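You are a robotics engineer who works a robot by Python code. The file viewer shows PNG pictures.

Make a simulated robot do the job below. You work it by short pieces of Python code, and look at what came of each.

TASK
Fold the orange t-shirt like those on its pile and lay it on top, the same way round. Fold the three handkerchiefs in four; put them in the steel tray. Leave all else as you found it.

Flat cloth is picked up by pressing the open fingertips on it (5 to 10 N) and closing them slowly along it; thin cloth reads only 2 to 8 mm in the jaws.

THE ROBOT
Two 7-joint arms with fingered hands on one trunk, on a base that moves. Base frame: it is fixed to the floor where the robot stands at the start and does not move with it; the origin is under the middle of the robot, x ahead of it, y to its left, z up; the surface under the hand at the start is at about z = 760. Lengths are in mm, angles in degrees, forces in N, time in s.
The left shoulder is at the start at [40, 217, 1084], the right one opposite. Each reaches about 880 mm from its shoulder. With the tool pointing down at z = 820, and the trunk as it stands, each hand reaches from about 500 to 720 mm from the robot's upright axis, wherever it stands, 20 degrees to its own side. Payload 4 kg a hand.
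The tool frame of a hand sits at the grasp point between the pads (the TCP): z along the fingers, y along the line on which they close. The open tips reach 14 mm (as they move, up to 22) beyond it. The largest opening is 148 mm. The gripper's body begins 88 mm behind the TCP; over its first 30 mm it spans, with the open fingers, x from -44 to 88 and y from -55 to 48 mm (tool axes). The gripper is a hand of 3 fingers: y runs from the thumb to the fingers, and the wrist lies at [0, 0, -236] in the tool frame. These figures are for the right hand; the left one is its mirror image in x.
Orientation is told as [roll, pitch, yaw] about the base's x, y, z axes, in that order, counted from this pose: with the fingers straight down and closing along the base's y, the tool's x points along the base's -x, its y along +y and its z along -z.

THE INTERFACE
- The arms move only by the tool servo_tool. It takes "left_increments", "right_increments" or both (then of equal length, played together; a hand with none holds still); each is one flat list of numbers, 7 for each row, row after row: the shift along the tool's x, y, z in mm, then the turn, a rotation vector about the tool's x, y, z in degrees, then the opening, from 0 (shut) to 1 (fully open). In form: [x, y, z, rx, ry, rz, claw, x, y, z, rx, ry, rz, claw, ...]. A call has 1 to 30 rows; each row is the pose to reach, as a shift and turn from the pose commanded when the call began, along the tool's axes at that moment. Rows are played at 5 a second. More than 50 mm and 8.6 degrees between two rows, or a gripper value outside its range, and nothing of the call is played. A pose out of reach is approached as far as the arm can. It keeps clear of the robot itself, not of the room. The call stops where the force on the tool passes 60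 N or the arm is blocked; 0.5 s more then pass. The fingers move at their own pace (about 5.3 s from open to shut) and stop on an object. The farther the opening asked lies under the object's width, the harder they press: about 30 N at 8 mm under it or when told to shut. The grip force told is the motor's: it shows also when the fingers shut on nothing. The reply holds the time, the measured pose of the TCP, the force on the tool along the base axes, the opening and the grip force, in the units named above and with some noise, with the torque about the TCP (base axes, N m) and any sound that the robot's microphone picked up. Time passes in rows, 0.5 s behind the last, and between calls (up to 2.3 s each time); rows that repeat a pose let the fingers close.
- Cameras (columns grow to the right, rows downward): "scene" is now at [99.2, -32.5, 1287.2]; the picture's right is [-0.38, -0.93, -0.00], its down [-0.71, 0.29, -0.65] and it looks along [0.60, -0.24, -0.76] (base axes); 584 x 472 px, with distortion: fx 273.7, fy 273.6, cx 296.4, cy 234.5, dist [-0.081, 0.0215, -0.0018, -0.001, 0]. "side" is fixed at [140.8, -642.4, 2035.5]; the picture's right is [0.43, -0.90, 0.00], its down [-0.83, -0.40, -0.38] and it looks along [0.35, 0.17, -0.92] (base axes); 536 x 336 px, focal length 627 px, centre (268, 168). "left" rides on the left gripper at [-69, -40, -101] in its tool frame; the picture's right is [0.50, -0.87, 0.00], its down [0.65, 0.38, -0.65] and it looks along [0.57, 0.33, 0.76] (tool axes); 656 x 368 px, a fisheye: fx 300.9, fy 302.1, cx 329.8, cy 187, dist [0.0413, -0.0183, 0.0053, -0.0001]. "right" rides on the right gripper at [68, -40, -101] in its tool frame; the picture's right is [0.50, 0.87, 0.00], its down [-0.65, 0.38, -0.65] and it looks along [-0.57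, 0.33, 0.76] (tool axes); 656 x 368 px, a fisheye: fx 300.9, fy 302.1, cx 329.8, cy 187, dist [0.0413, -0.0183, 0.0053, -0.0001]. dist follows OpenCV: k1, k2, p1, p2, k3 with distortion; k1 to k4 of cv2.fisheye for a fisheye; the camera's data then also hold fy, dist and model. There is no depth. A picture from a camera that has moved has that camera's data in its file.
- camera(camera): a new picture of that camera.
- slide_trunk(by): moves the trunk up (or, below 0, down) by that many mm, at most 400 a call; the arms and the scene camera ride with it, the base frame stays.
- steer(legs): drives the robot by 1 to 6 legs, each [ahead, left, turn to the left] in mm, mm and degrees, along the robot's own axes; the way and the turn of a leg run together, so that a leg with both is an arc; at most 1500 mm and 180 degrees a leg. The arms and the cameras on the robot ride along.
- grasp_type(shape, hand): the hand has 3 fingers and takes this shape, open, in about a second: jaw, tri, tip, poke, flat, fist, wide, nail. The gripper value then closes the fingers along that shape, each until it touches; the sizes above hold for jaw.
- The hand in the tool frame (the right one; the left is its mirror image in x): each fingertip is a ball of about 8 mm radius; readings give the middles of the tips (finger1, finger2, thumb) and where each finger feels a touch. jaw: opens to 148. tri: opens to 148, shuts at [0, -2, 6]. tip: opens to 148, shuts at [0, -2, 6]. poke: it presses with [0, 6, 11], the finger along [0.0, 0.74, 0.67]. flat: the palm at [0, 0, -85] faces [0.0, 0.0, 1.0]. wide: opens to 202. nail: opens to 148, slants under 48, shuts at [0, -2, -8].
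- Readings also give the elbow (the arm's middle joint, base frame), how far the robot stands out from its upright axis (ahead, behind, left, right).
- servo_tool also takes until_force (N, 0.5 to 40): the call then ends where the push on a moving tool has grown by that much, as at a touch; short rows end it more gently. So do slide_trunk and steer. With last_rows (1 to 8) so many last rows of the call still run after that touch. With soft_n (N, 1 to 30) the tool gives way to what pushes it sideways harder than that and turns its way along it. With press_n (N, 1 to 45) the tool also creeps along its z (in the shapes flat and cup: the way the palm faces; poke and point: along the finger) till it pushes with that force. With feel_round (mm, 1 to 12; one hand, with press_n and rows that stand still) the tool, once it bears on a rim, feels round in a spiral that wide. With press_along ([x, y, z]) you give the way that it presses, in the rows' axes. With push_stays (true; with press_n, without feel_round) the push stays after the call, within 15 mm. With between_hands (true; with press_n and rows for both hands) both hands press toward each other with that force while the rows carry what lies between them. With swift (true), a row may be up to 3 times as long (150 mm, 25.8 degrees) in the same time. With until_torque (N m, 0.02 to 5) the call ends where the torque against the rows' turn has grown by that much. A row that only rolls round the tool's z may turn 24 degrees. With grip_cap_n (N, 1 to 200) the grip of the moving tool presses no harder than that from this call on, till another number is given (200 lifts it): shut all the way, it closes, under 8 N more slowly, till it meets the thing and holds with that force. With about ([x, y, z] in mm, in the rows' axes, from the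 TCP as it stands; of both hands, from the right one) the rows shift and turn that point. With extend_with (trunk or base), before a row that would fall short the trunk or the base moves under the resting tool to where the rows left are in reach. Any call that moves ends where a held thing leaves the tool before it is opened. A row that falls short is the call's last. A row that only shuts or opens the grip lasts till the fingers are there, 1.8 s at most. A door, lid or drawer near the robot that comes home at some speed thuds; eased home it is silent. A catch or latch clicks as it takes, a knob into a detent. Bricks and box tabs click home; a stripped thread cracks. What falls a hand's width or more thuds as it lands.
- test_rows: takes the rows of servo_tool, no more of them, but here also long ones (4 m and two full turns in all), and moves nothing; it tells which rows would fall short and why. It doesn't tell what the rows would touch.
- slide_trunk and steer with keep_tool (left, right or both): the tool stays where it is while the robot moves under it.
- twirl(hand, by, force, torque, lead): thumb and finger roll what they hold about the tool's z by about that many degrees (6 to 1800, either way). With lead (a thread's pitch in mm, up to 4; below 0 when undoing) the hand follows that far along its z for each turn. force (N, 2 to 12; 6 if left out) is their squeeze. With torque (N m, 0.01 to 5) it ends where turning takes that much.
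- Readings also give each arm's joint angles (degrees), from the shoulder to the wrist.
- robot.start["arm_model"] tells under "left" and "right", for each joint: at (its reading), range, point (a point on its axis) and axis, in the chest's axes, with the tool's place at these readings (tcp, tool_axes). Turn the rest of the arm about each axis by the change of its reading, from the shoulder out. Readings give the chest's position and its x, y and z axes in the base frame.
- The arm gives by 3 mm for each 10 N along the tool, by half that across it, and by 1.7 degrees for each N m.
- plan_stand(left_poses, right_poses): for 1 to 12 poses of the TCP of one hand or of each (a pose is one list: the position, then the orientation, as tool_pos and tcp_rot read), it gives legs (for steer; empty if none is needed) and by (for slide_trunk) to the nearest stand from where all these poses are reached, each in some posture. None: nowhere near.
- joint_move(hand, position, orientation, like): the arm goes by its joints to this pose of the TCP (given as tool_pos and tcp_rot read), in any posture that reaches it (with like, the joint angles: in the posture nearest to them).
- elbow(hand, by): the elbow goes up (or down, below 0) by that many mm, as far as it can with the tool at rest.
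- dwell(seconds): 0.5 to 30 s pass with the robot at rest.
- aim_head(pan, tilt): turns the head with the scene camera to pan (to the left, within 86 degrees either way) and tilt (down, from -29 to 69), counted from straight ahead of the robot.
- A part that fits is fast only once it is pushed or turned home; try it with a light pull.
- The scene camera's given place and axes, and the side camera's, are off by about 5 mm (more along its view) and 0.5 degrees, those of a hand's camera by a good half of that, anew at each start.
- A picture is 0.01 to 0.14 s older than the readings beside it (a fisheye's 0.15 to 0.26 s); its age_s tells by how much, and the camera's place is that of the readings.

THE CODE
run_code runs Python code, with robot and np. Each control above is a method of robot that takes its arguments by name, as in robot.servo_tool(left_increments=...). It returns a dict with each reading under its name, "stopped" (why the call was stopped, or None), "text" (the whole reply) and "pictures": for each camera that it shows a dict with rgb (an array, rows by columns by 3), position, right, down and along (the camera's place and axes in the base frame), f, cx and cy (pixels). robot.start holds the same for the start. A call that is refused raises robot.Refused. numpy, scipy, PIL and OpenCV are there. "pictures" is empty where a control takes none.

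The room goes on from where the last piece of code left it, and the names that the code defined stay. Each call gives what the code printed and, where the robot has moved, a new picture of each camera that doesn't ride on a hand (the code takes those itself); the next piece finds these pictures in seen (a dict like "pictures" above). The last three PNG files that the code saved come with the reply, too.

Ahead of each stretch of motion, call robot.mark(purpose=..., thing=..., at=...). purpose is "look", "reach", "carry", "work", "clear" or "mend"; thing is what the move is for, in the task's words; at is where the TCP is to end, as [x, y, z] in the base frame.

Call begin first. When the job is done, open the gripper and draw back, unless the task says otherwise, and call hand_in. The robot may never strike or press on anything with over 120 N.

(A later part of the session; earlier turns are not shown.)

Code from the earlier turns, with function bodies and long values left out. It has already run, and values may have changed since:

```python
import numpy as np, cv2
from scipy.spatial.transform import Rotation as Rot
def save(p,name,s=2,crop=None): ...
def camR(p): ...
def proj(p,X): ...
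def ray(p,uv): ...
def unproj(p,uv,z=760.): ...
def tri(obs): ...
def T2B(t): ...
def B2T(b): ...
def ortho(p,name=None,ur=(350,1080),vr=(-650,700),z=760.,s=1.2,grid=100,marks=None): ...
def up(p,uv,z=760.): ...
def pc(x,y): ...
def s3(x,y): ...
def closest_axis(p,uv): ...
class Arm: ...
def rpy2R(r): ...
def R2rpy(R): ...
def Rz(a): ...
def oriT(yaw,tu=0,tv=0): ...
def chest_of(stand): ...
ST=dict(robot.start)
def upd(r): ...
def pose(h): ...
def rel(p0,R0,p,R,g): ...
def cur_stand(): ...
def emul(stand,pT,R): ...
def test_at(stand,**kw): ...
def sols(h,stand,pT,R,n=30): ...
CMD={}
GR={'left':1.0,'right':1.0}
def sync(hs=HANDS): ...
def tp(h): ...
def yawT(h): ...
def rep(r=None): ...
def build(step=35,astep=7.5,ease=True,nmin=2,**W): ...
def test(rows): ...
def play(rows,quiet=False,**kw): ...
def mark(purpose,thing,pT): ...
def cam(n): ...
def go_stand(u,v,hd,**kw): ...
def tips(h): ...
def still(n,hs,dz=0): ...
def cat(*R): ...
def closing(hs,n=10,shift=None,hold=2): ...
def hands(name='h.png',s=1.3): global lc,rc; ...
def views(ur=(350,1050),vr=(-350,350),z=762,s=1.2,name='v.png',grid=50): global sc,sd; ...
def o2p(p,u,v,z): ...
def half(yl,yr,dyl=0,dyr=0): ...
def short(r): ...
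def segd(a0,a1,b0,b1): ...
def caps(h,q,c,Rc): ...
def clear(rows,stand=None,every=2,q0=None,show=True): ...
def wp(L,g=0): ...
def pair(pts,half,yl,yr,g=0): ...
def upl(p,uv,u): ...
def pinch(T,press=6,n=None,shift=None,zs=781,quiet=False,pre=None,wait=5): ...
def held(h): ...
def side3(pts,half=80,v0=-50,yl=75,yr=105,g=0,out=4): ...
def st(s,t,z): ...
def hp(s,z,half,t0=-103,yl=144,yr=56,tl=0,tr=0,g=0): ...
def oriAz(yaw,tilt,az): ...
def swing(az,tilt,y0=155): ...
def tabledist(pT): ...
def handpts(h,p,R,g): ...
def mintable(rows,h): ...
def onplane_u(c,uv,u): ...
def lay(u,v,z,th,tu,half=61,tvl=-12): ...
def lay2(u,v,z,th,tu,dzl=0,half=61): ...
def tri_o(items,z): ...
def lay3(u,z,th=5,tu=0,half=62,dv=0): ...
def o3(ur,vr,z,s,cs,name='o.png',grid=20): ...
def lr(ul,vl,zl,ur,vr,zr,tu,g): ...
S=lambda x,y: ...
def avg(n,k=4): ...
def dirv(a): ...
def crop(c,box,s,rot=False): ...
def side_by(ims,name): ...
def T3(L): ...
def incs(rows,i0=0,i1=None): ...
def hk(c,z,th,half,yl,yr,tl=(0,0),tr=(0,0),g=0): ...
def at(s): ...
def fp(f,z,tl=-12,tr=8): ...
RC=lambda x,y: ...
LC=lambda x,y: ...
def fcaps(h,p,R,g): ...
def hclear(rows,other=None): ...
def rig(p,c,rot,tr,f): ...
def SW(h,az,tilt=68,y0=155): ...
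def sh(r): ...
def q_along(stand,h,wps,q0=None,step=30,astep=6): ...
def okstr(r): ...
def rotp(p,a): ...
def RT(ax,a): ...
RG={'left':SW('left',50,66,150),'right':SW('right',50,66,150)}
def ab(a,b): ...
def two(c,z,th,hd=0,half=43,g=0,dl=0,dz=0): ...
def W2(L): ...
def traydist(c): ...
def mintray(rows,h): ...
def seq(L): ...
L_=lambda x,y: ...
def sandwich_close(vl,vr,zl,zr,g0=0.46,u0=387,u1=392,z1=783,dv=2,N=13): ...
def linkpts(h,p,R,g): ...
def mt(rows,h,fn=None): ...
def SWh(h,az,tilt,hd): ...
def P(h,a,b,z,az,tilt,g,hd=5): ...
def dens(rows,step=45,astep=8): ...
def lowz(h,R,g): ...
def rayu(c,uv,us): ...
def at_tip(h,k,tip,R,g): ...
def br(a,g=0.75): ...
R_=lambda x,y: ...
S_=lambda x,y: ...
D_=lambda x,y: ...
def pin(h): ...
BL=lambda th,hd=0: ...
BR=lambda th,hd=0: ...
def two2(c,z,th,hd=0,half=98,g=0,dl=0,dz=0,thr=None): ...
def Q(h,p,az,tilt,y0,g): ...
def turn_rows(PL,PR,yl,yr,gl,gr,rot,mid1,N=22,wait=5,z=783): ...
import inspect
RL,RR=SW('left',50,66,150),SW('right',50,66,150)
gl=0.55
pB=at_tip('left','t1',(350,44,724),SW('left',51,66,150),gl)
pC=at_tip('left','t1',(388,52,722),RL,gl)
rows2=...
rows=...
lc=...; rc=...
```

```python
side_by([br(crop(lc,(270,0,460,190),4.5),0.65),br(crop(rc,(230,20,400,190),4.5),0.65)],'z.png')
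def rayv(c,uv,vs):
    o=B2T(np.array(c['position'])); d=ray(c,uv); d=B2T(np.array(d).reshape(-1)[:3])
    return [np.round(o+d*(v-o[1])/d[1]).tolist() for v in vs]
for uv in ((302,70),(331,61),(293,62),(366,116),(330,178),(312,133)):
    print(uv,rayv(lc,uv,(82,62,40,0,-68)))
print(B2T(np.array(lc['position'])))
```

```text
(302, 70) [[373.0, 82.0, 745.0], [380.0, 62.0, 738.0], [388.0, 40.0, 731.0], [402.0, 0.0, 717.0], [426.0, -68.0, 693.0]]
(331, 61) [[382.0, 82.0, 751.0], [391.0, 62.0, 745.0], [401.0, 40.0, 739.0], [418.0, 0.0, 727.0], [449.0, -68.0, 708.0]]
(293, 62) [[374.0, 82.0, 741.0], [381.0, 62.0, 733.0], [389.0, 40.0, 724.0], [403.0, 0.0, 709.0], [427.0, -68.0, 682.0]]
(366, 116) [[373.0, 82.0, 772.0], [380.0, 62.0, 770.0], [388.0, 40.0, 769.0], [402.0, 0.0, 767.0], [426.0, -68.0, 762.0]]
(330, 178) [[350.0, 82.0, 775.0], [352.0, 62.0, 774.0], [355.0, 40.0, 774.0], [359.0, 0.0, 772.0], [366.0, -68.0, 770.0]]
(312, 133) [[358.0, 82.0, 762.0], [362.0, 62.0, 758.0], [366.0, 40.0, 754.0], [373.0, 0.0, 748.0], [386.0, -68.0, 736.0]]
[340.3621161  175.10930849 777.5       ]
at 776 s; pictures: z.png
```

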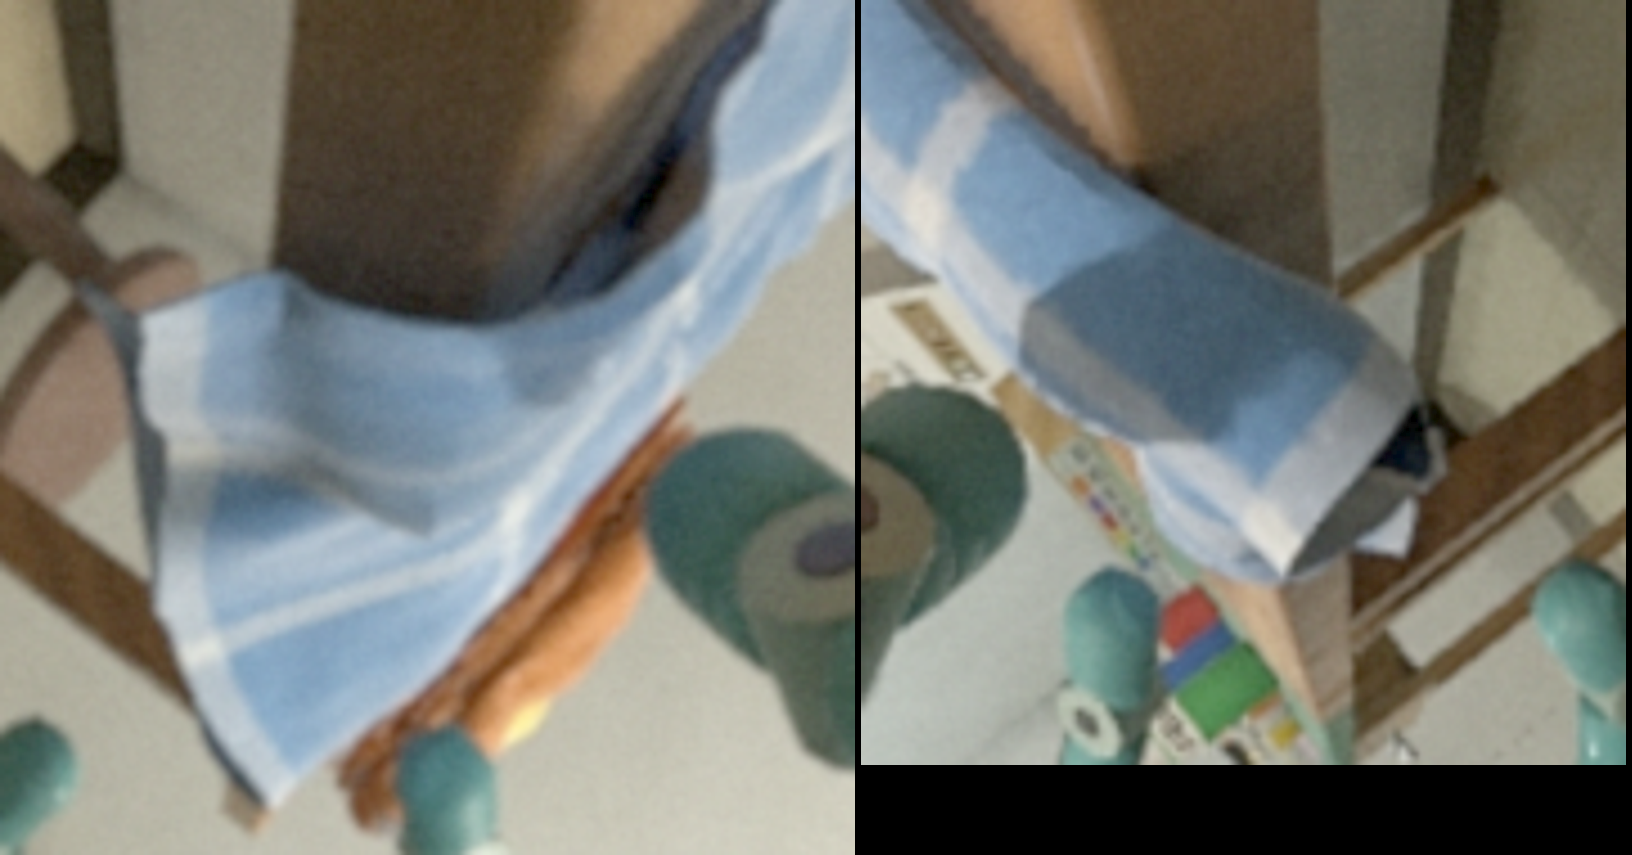

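```python
def interp_keys(h,keys,N):
    # keys: list of (row, posT, R, g) ; row 0 = current
    K=[(0,B2T(CMD[h][0]),CMD[h][1],GR[h])]+keys; out=[]
    from scipy.spatial.transform import Slerp
    ts=[k[0] for k in K]; S=Slerp(ts,Rot.from_matrix([k[2] for k in K])); Pp=np.array([k[1] for k in K],float)
    for i in range(1,N+1):
        t=min(i,ts[-1]); out.append((T2B(np.array([np.interp(t,ts,Pp[:,j]) for j in range(3)])),S(t).as_matrix(),float(np.interp(t,ts,[k[3] for k in K]))))
    return out
R47=SW('left',47,65,150); R48=SW('left',48,65,150)
kl=[(1,at_tip('left','t1',(364,57,719),SW('left',50,66,150),0.58),SW('left',50,66,150),0.58),
    (3,at_tip('left','t1',(390,54,719),R47,0.59),R47,0.59),
    (4,at_tip('left','t1',(390,54,720),R47,0.59),R47,0.59),
    (8,at_tip('left','t1',(389,52,741),R48,0.43),R48,0.43),
    (12,at_tip('left','t1',(389,48,758),RL,0.29),RL,0.29),
    (20,np.array([392,42,783.]),RL,0.0)]
kr=[(3,np.array([358,-54,772.]),RR,0.46),(6,np.array([387,-51,771.]),RR,0.46),(7,np.array([387,-51,771.]),RR,0.46),(11,np.array([388.5,-49,780.]),RR,0.32),(20,np.array([392,-46,783.]),RR,0.0)]
rows={'left':interp_keys('left',kl,22),'right':interp_keys('right',kr,22)}
hclear(rows); print(mt(rows,'left',tabledist)); print(mt(rows,'right',tabledist)); test(rows)
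for i in (0,2,3,5,7,9,11,13,15,17,19):
    p,R,g=rows['left'][i]; L=linkpts('left',p,R,g); print(i,B2T(p).round(0),round(g,2),L['t0'][0].round(0),L['t1'][0].round(0),L['t2'][0].round(0))
```

```text
hand clearance (5, 5, 2, 4)
t0:21 t1:15 t1:2 t1:2 t1:2 t1:2 t1:3 t1:3 t1:3 t1:3 t1:3 t1:3 t1:2 t1:2 t1:2 t1:2 t1:3 t1:4 t1:5 t1:7 t1:7 t1:7
t0:23 t0:22 t0:21 t0:20 t0:20 t1:12 t1:12 t1:11 t1:10 t1:9 t1:8 t1:7 t1:6 t1:5 t1:4 t1:3 t1:3 t1:4 t1:5 t1:7 t1:7 t1:7
test 22 rows: every row is in reach
0 [374.  45. 768.] 0.58 [418.  62. 789.] [364.  57. 719.] [350.   5. 789.]
2 [401.  42. 768.] 0.59 [445.  61. 789.] [390.  54. 719.] [380.  -0. 789.]
3 [401.  42. 769.] 0.59 [445.  61. 790.] [390.  54. 720.] [380.  -0. 790.]
5 [399.  43. 774.] 0.51 [438.  58. 793.] [390.  53. 730.] [380.   5. 793.]
7 [397.  44. 780.] 0.43 [432.  56. 795.] [389.  52. 741.] [380.  10. 795.]
9 [395.  43. 783.] 0.36 [426.  53. 797.] [389.  50. 749.] [381.  14. 797.]
11 [393.  43. 787.] 0.29 [420.  51. 798.] [389.  48. 758.] [381.  18. 798.]
13 [393.  43. 786.] 0.22 [416.  48. 795.] [390.  46. 762.] [384.  21. 795.]
15 [393.  43. 785.] 0.14 [411.  46. 791.] [391.  44. 766.] [386.  25. 791.]
17 [392.  42. 784.] 0.07 [406.  43. 788.] [392.  42. 769.] [389.  29. 788.]
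19 [392.  42. 783.] 0.0 [402.  41. 784.] [393.  40. 773.] [391.  32. 784.]
at 776 s; pictures: scene, side
```

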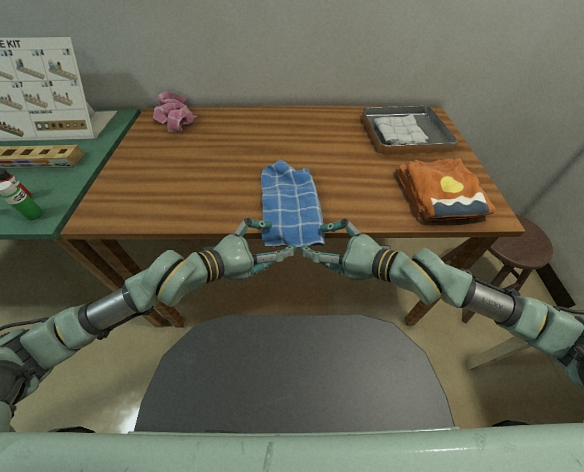

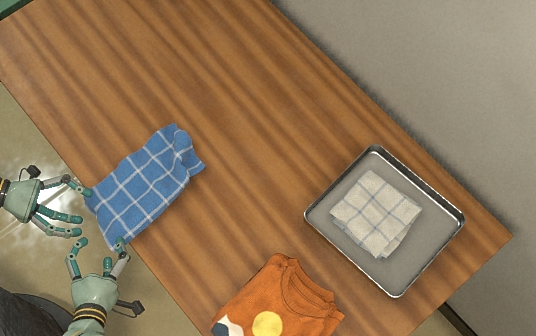

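```python
kl=[(1,at_tip('left','t1',(364,57,719),SW('left',50,66,150),0.58),SW('left',50,66,150),0.58),
    (3,at_tip('left','t1',(389.5,54,719),R47,0.59),R47,0.59),
    (4,at_tip('left','t1',(389.5,54,720),R47,0.59),R47,0.59),
    (8,at_tip('left','t1',(388,52,741),R48,0.44),R48,0.44),
    (12,at_tip('left','t1',(388,48,758),RL,0.29),RL,0.29),
    (20,np.array([392,42,783.]),RL,0.0)]
rows={'left':interp_keys('left',kl,22),'right':interp_keys('right',kr,22)}
r=play(rows)
lc=avg('left',2); rc=avg('right',2); sc=avg('scene',2); sd=avg('side',2)
save(br(np.hstack([lc['rgb'],rc['rgb']])),'h.png',1.5)
o3((320,700),(-180,220),765,1.9,[sc,sd],'o.png',20)
```

```text
STOPPED: stopped in row 17 (left hand): the held thing left the tool; the commanded pose is now the measured one
  | left joints allow a turn about the tool's z of: [250.0, -170.0]
  | right joints allow a turn about the tool's z of: [170.0, -250.0]
  | stopped in row 17 (left hand): the held thing left the tool; the commanded pose is now the measured one
L T [391.9  42.7 785. ] yaw 116.8 zT [ 0.59 -0.7  -0.41] F [ 0.7 -0.8  0.2] w 16.6 gf 0.1 q [31, 40, -52, 122, -159, 46, 65]
R T [390.4 -47.1 782.5] yaw 63.2 zT [ 0.59  0.7  -0.4 ] F [-1.1 -4.1 -4.9] w 15.7 gf 3.9 q [32, 43, -54, 121, -156, 42, 66]
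t 781.5 stand [-109.7    6.1   -0.4 1077. ]
at 782 s; pictures: scene, side, h.png, o.png
```

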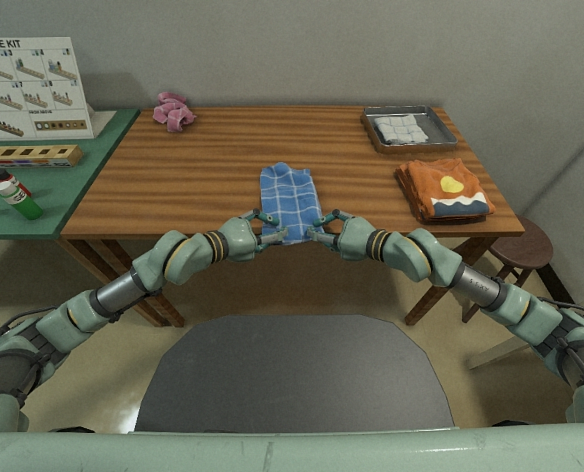

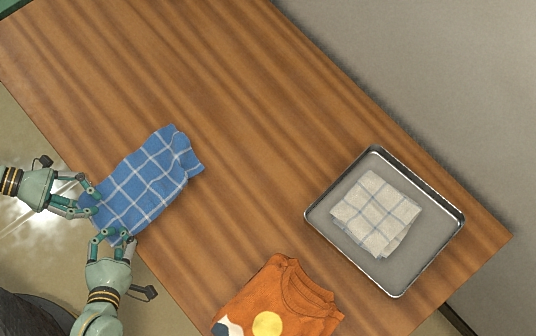

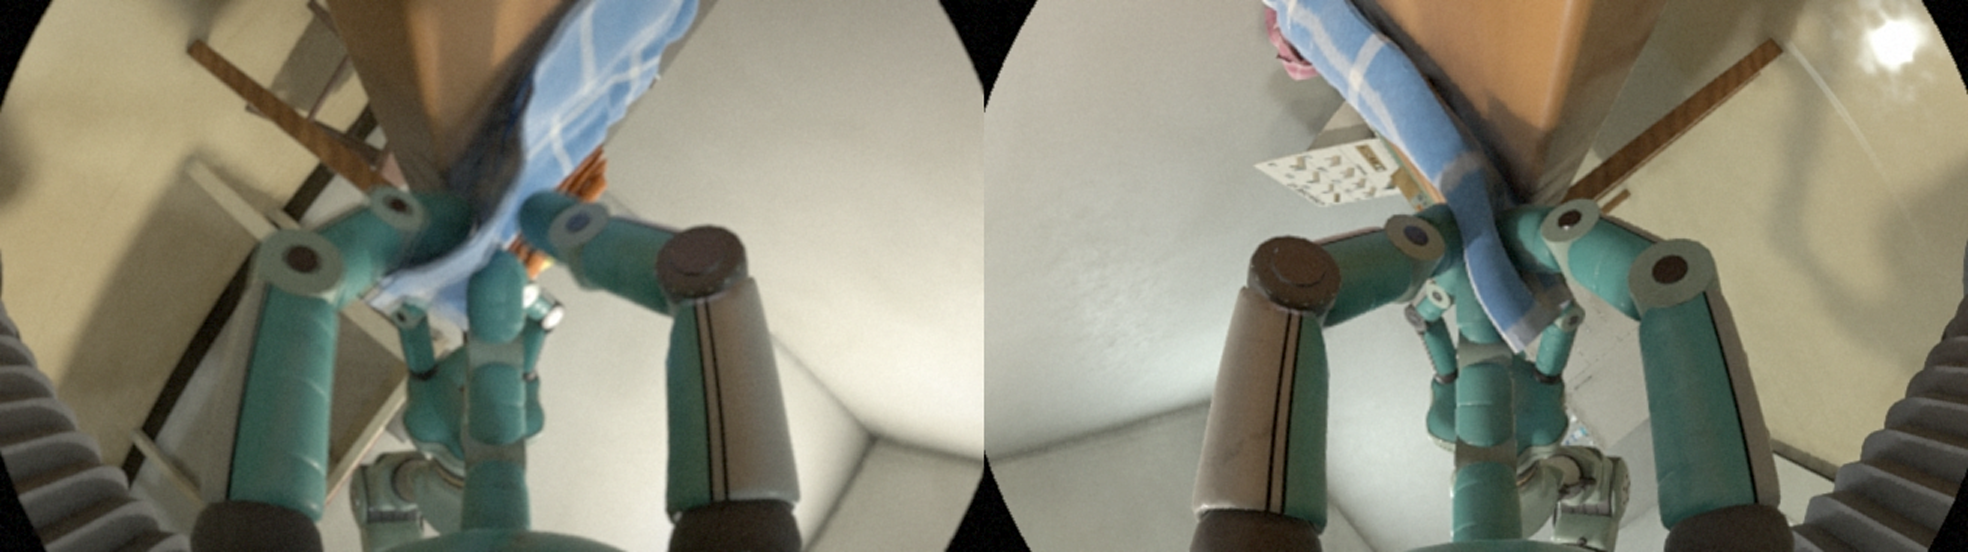

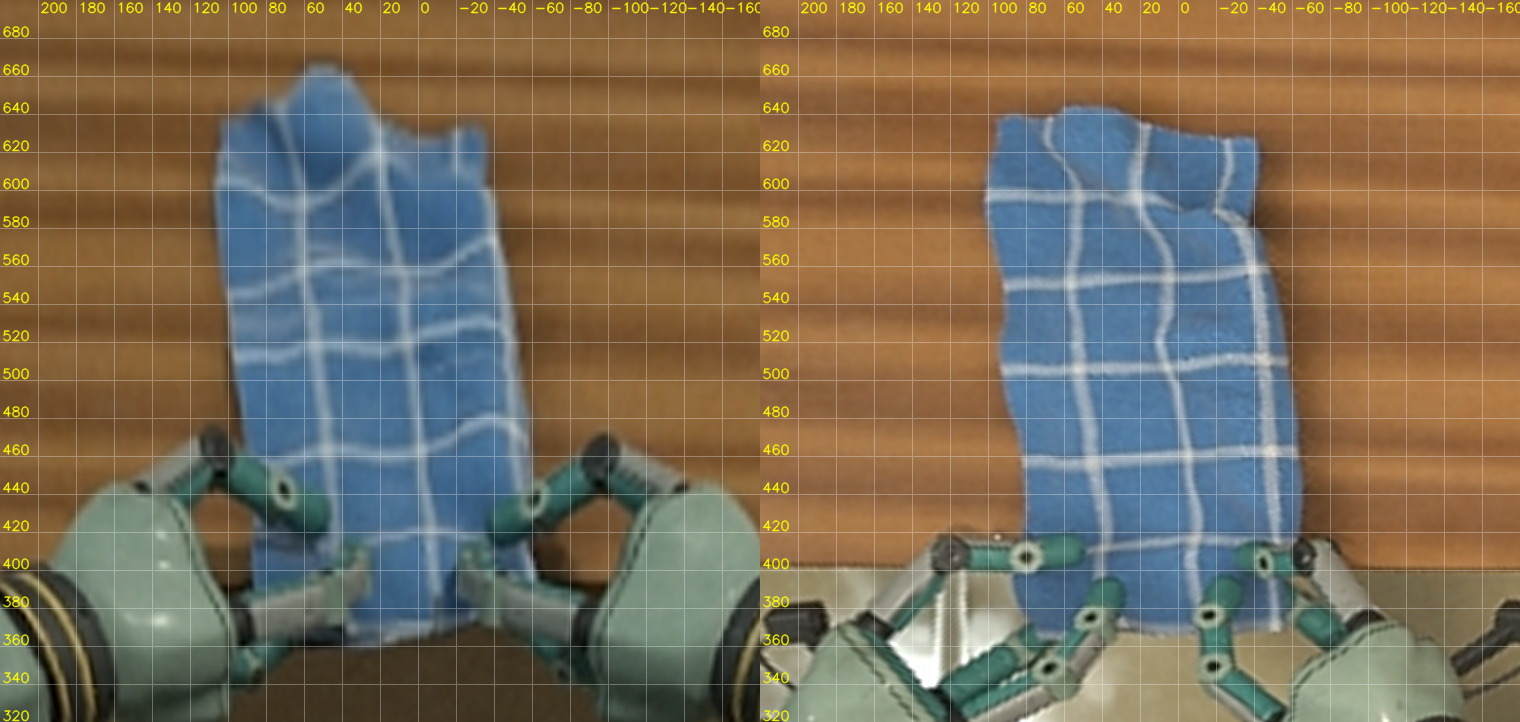

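```python
sync(); print(GR)
rows={'left':interp_keys('left',[(3,np.array([392,42,784.]),RL,0.0)],5),'right':interp_keys('right',[(3,np.array([391,-46,783.]),RR,0.0)],5)}
r=play(rows)
lc=avg('left',2); rc=avg('right',2); sc=avg('scene',2); sd=avg('side',2)
side_by([br(crop(lc,(220,40,440,260),4),0.65),br(crop(rc,(220,40,440,260),4),0.65)],'z.png')
o3((320,700),(-180,220),765,1.9,[sc,sd],'o.png',20)
```

```text
{'left': 0.0, 'right': 0.0}
  | left_mean force: [0.47, -1.51, 0.21]
  | right_mean force: [-2.48, -3.1, -4.51]
  | left joints allow a turn about the tool's z of: [250.0, -170.0]
  | right joints allow a turn about the tool's z of: [170.0, -250.0]
L T [391.7  41.7 784.3] yaw 116.8 zT [ 0.59 -0.7  -0.41] F [ 1.1 -1.3  0.2] w 0.0 gf 30.0 q [30, 40, -52, 122, -159, 46, 65]
R T [391.  -45.9 783.2] yaw 63.2 zT [ 0.59  0.7  -0.4 ] F [-1.  -3.8 -4.5] w 0.0 gf 29.8 q [32, 43, -54, 121, -156, 42, 66]
t 783.6 stand [-109.7    6.1   -0.4 1077. ]
at 784 s; pictures: scene, side, z.png, o.png
```

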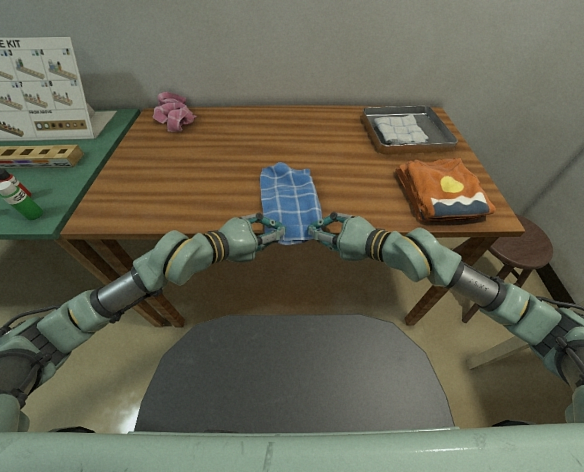

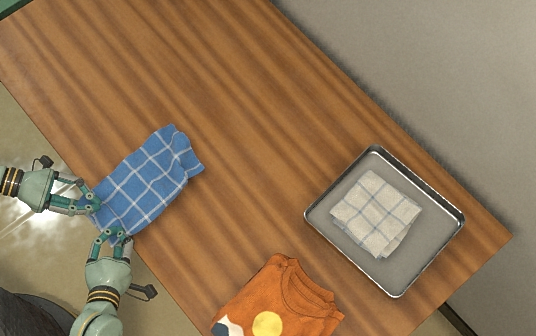

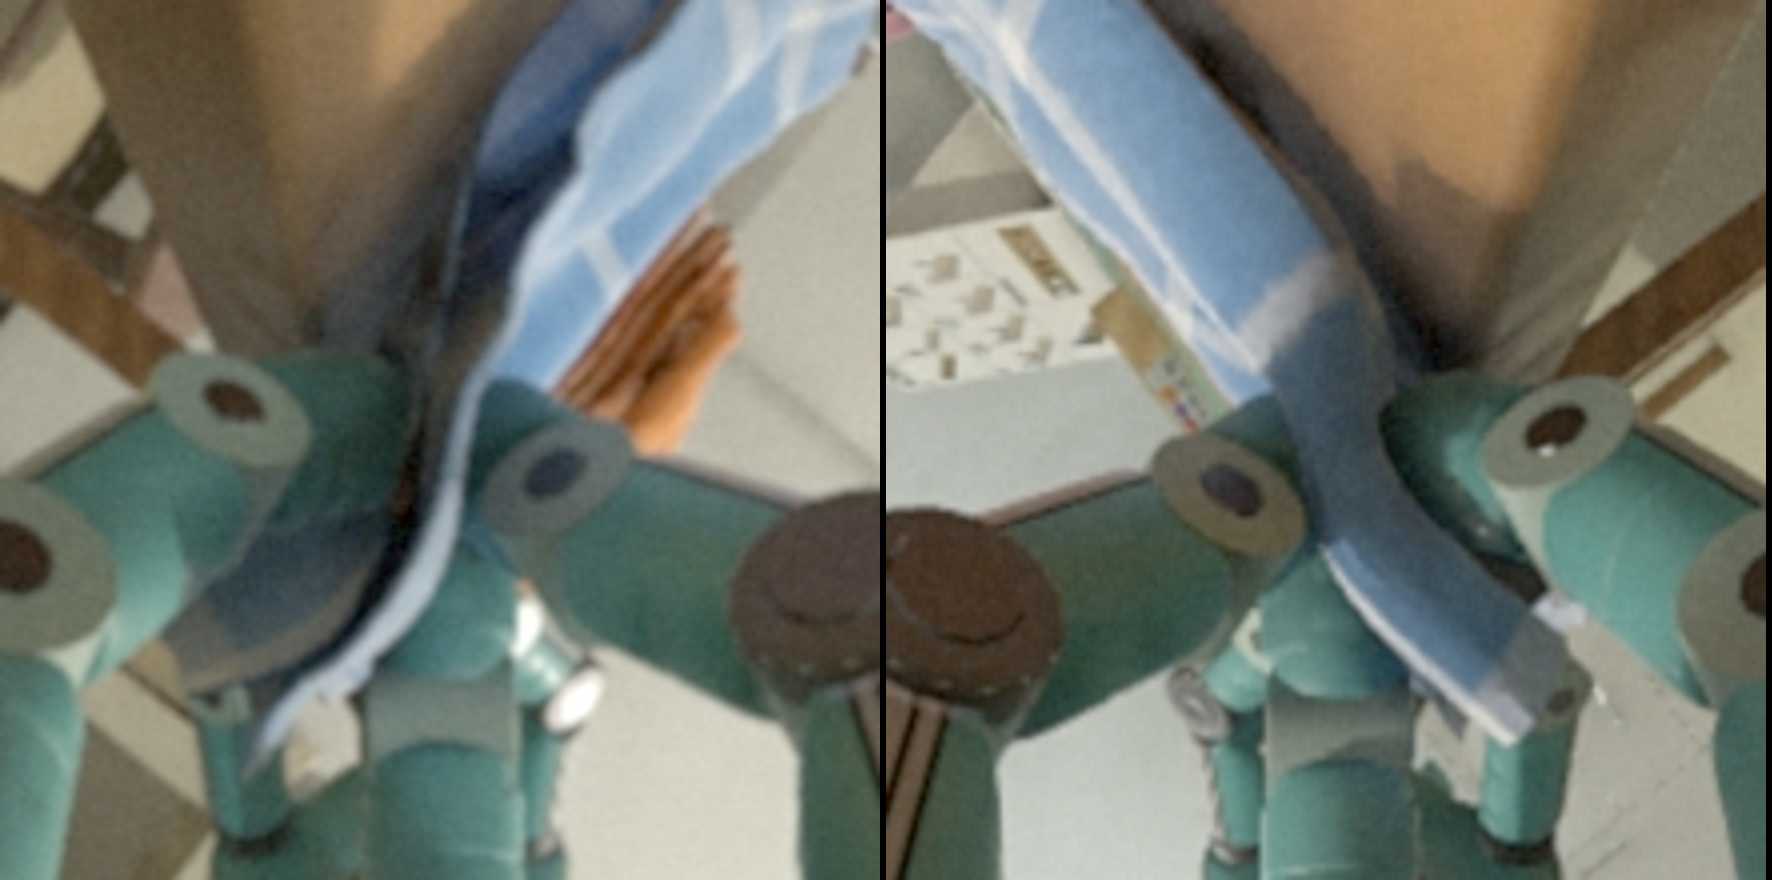

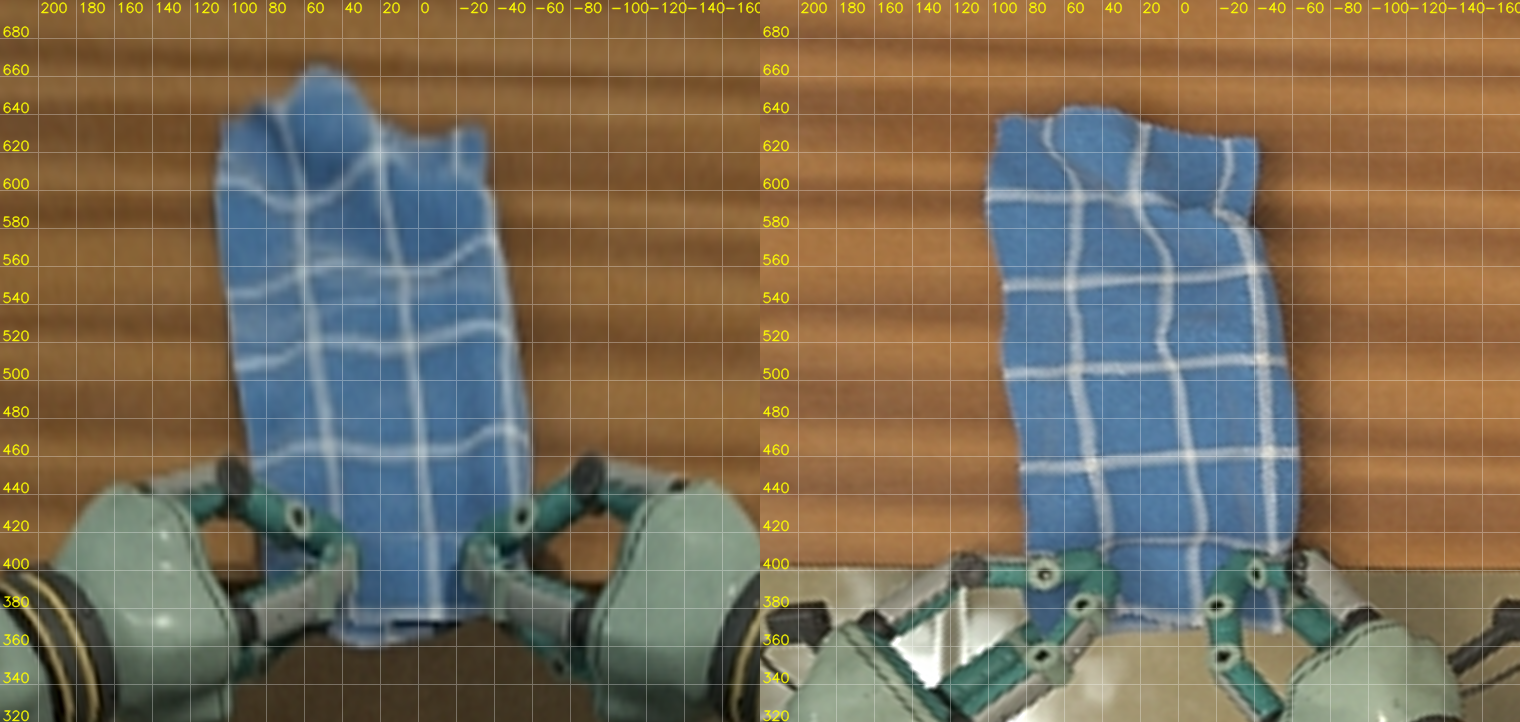

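```python
print(r['text'])
print(tips('left').round(1),tips('right').round(1))
```

```text
time_s: 783.6
left_tool_pos: [375.6, -118.6, 784.3]
left_tcp_rot: [-48.5, 52.2, 51.4]
left_wrist_force: [0.5, -1.6, 0.2]
left_mean force: [0.47, -1.51, 0.21]
left_torque: [0.18, 0.09, -0.02]
left_grip_width: 0.0
left_grasp_force: 30.0
left_shape: jaw
left_fingertips: [[-10.3, 5.4, 7.9], [5.8, 3.0, 9.0], [-0.2, -5.5, 7.0]]
left_joint angles: [30.5, 39.5, -51.7, 121.5, -159.2, 46.5, 65.3]
left_elbow: [266.0, 360.0, 832.0]
right_tool_pos: [339.9, -198.6, 783.2]
right_tcp_rot: [-48.8, -52.2, 81.7]
right_wrist_force: [-2.5, -3.1, -4.5]
right_mean force: [-2.48, -3.1, -4.51]
right_torque: [0.5, -0.8, 0.3]
right_grip_width: 0.0
right_grasp_force: 29.8
right_shape: jaw
right_fingertips: [[9.4, 6.7, 7.8], [-4.9, 2.6, 7.3], [0.6, -6.1, 6.9]]
right_joint angles: [32.0, 42.6, -53.8, 121.0, -156.1, 42.2, 66.4]
right_elbow: [-91.0, -440.0, 845.0]
left joints allow a turn about the tool's z of: [250.0, -170.0]
right joints allow a turn about the tool's z of: [170.0, -250.0]
trunk travel left (down, up): [-248.0, 258.0]
robot x, y, heading: [-98.1, 49.5, -24.0]
stands out: [520.0, 280.0, 510.0, 520.0]
chest position: [-94.9, 49.1, 1077.0]
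chest axes: [[0.9138, -0.4062, -0.0035], [0.4062, 0.9138, 0.0001], [0.0032, -0.0015, 1.0]]
head pan, tilt: [0.0, 52.1]
[[393.7  40.1 770.5]
 [393.7  30.8 783.9]
 [400.2  39.1 783.8]] [[391.8 -43.3 769.5]
 [392.4 -36.9 782.9]
 [400.  -43.9 782.8]]
at 784 s; pictures: none, as the robot has not moved
```

```python
mark('work','blue handkerchief',[420,44,850])
rows=build(step=12,astep=5,**W2([two((393,-2),805,8,0,44),two((401,-1),825,20,0,44)]))
test(rows); r=play(rows)
lc=avg('left',2); rc=avg('right',2); sc=avg('scene',2); sd=avg('side',2)
side_by([br(crop(lc,(180,0,480,280),3),0.65),br(crop(rc,(180,0,480,280),3),0.65)],'z.png')
print(ST['left_fingertips'],ST['right_fingertips'])
```

```text
test 7 rows: every row is in reach
  | left joints allow a turn about the tool's z of: [310.0, -150.0]
  | right joints allow a turn about the tool's z of: [150.0, -310.0]
L T [401.   42.9 825.2] yaw 114.0 zT [ 0.41 -0.7  -0.59] F [-0.2 -1.3 -0.9] w 0.0 gf 30.3 q [46, 39, -52, 119, -140, 65, 66]
R T [401.  -44.6 824.8] yaw 66.0 zT [ 0.41  0.7  -0.58] F [-1.3 -3.2 -4.6] w 0.0 gf 29.8 q [48, 42, -55, 118, -136, 61, 66]
t 785.6 stand [-109.7    6.1   -0.4 1077. ]
[[-10.3, 5.4, 7.9], [5.3, 2.8, 7.4], [0.6, -5.5, 6.2]] [[9.4, 6.7, 7.8], [-4.9, 2.6, 7.3], [0.1, -5.9, 6.4]]
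at 786 s; pictures: scene, side, z.png
```

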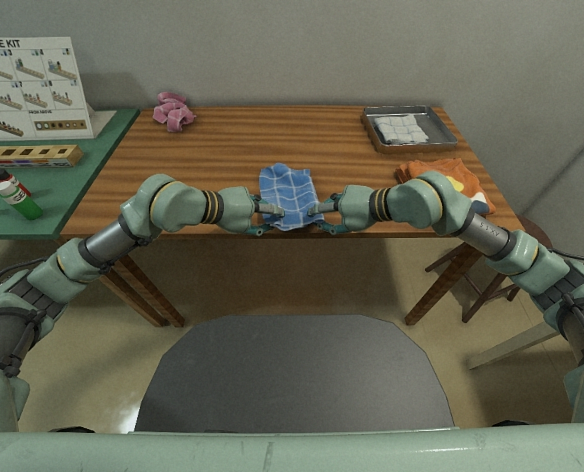

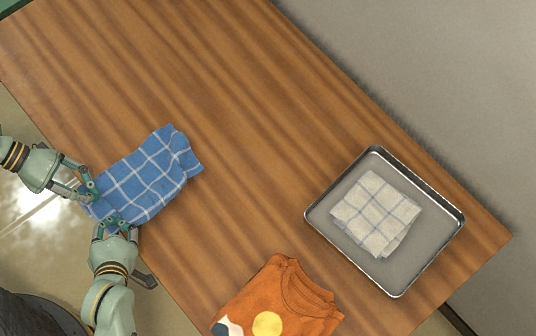

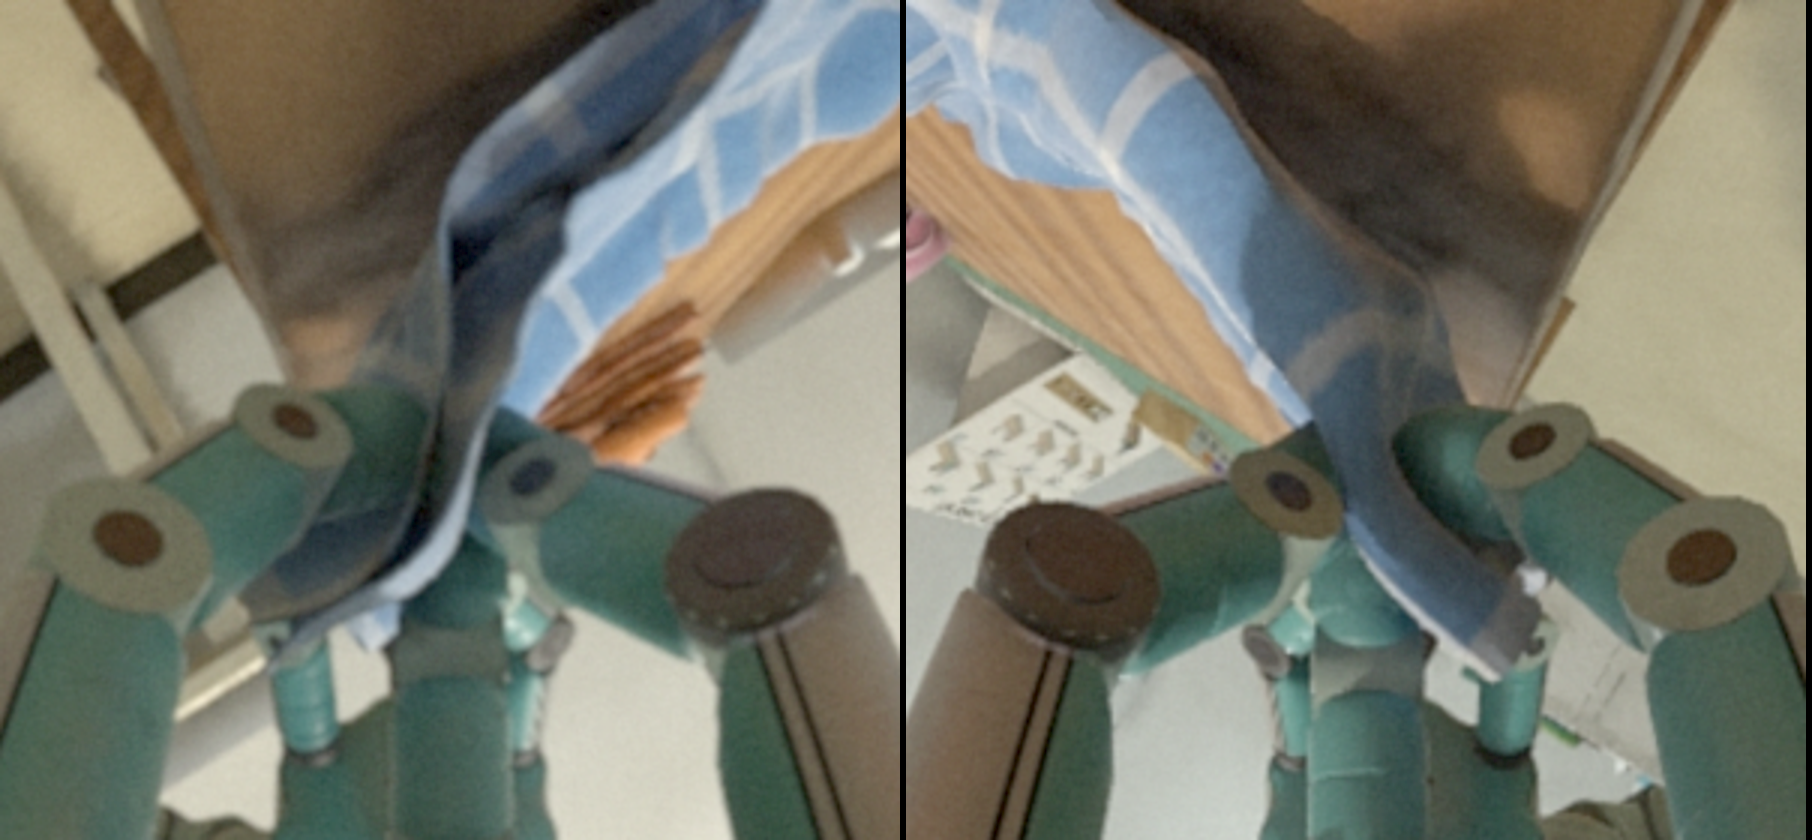

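```python
rows=build(step=12,astep=6,**W2([two((412,1),841,35,0,44),two((426,3),852,50,0.5,44)]))
if test(rows):
    clear(rows)
    r=play(rows,quiet=True)
    mark('work','blue handkerchief',[566,50,852])
    go_stand(30,10,0)
    rep()
    lc=avg('left',2); rc=avg('right',2); sc=avg('scene',2); sd=avg('side',2)
    save(br(np.hstack([lc['rgb'],rc['rgb']])),'h.png',1.4)
    o3((400,720),(-140,200),765,2.2,[sc,sd],'o.png',20)
```

```text
test 8 rows: every row is in reach
clearance (43, 7, 'palm', 'palm') ik err 0.5 {'left': [61, 33, -55, 95, -114, 85, 59], 'right': [64, 34, -58, 94, -109, 82, 57]}
L T [566.5  55.6 851.6] yaw 115.9 zT [ 0.07 -0.7  -0.71] F [-1.  -0.8 -1.5] w 0.0 gf 30.3 q [61, 33, -54, 97, -115, 86, 60]
R T [568.  -32.  851.1] yaw 65.8 zT [ 0.05  0.7  -0.71] F [-1.8 -1.7 -4. ] w 0.0 gf 30.3 q [64, 35, -59, 95, -110, 82, 58]
t 789.6 stand [  33.3   13.     0.  1076.8]
L T [566.5  55.6 851.6] yaw 115.9 zT [ 0.07 -0.7  -0.71] F [-1.  -0.8 -1.5] w 0.0 gf 30.3 q [61, 33, -54, 97, -115, 86, 60]
R T [568.  -32.  851.1] yaw 65.8 zT [ 0.05  0.7  -0.71] F [-1.8 -1.7 -4. ] w 0.0 gf 30.3 q [64, 35, -59, 95, -110, 82, 58]
t 789.6 stand [  33.3   13.     0.  1076.8]
at 790 s; pictures: scene, side, h.png, o.png
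```

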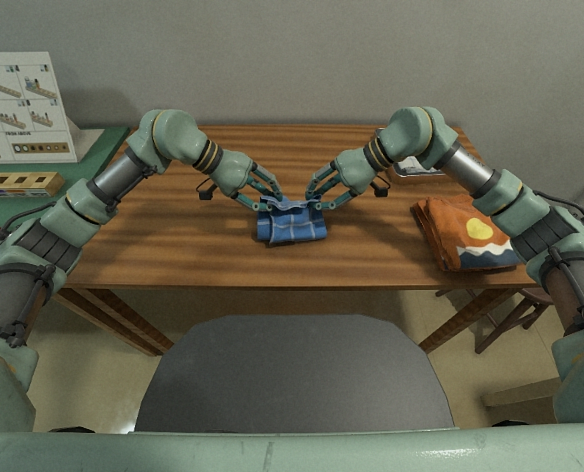

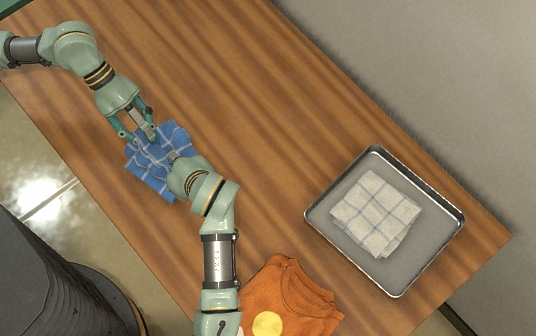

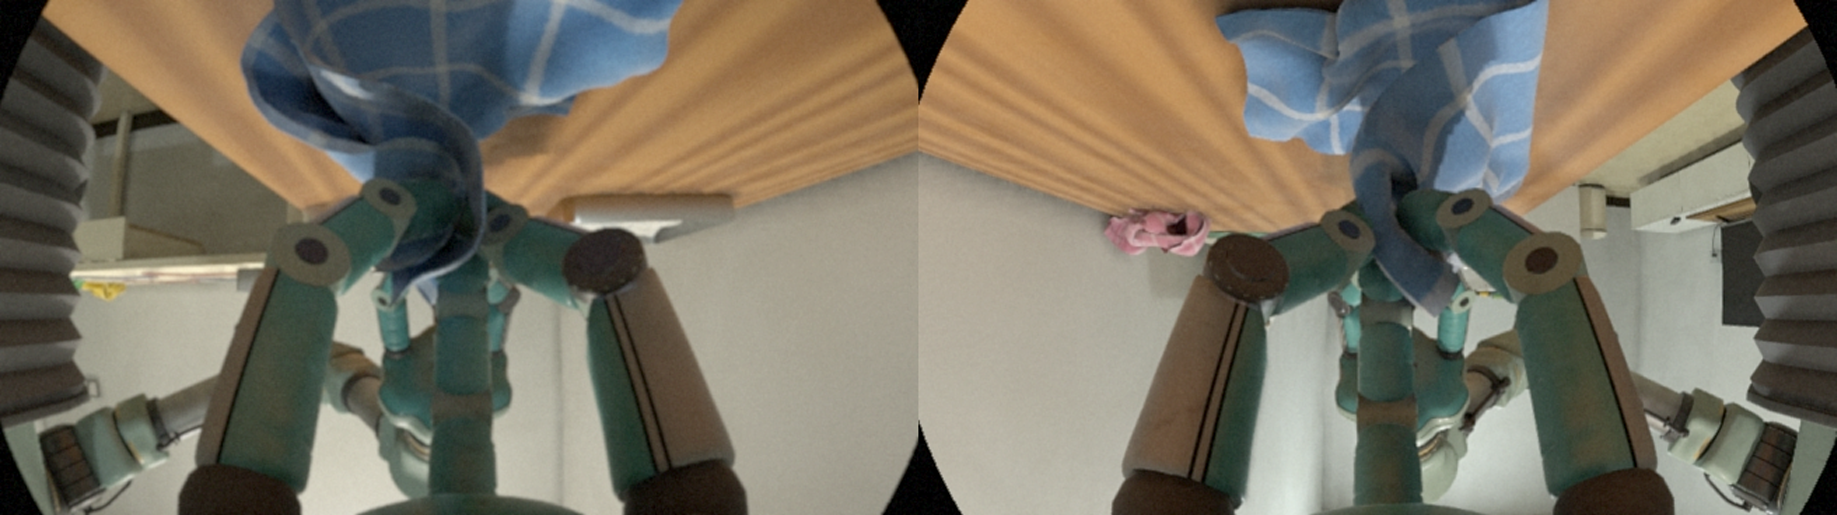

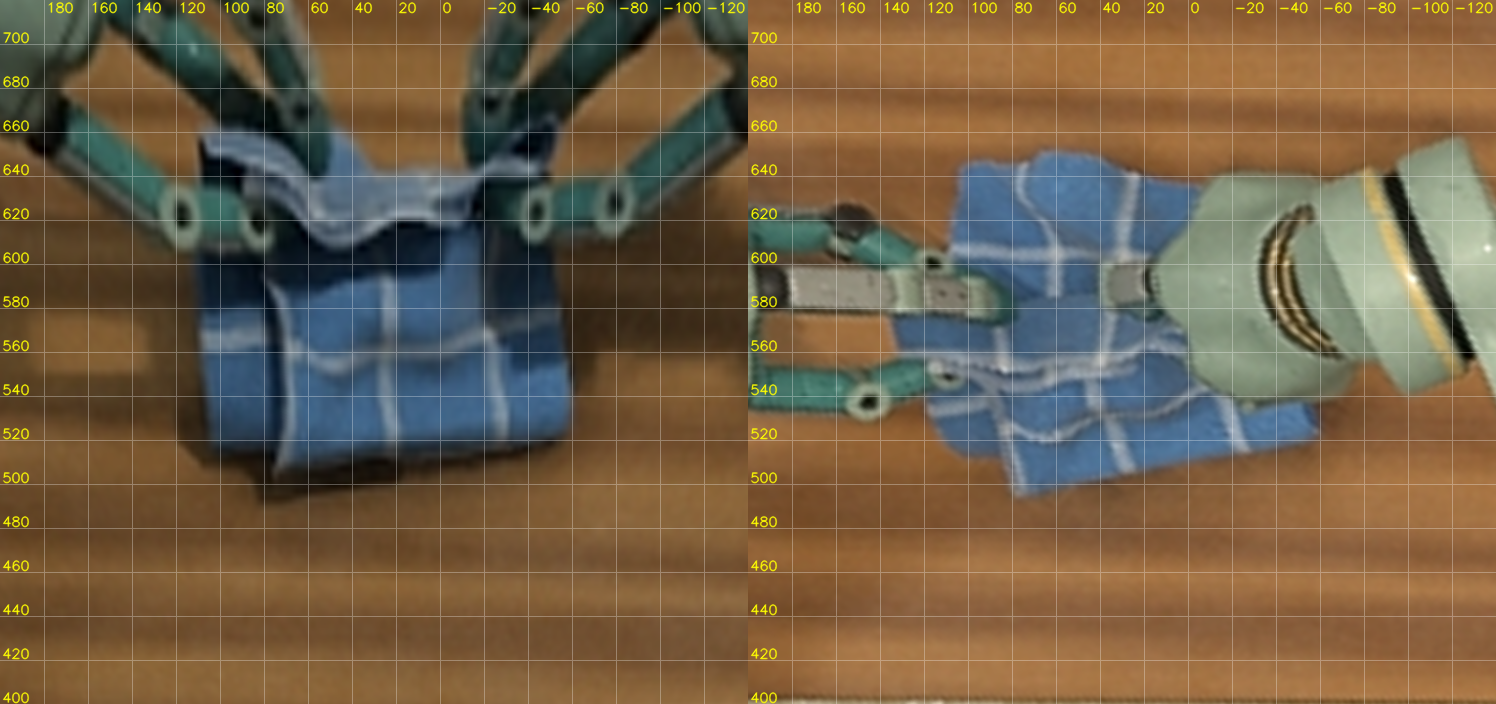

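```python
sync(); GR['left']=GR['right']=0
rows=build(step=10,astep=5,**W2([two((588,16),834,66,0,44),two((602,18),806,78,-1,44)]))
mark('work','blue handkerchief',[603,62,806])
if test(rows):
    clear(rows); print(mt(rows,'left',tabledist),'|',mt(rows,'right',tabledist))
    r=play(rows)
    lc=avg('left',2); rc=avg('right',2); sc=avg('scene',2); sd=avg('side',2)
    save(br(np.hstack([lc['rgb'],rc['rgb']])),'h.png',1.4)
    o3((460,720),(-120,180),770,2.6,[sc,sd],'o.png',20)
```

```text
test 9 rows: every row is in reach
clearance (42, 0, 'palm', 'palm') ik err 0.4 {'left': [70, 19, -64, 50, -102, 107, 34], 'right': [70, 20, -67, 53, -98, 102, 40]}
t1:75 t0:72 t0:67 t0:61 t0:54 t0:47 t0:39 t0:32 t0:29 | t1:75 t0:72 t0:66 t0:61 t0:54 t0:47 t0:39 t0:32 t0:29
  | left joints allow a turn about the tool's z of: [200.0, -140.0]
  | right joints allow a turn about the tool's z of: [130.0, -210.0]
L T [602.9  62.2 806.6] yaw 122.1 zT [-0.28 -0.7  -0.66] F [-0.6 -0.1 -2.6] w 0.0 gf 29.7 q [70, 20, -64, 52, -102, 106, 36]
R T [601.2 -25.7 806.3] yaw 56.0 zT [-0.26  0.71 -0.66] F [-1.3 -0.3 -3.2] w 0.0 gf 29.9 q [70, 21, -66, 56, -98, 101, 42]
t 791.9 stand [  33.3   13.     0.  1076.8]
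at 792 s; pictures: scene, side, h.png, o.png
```

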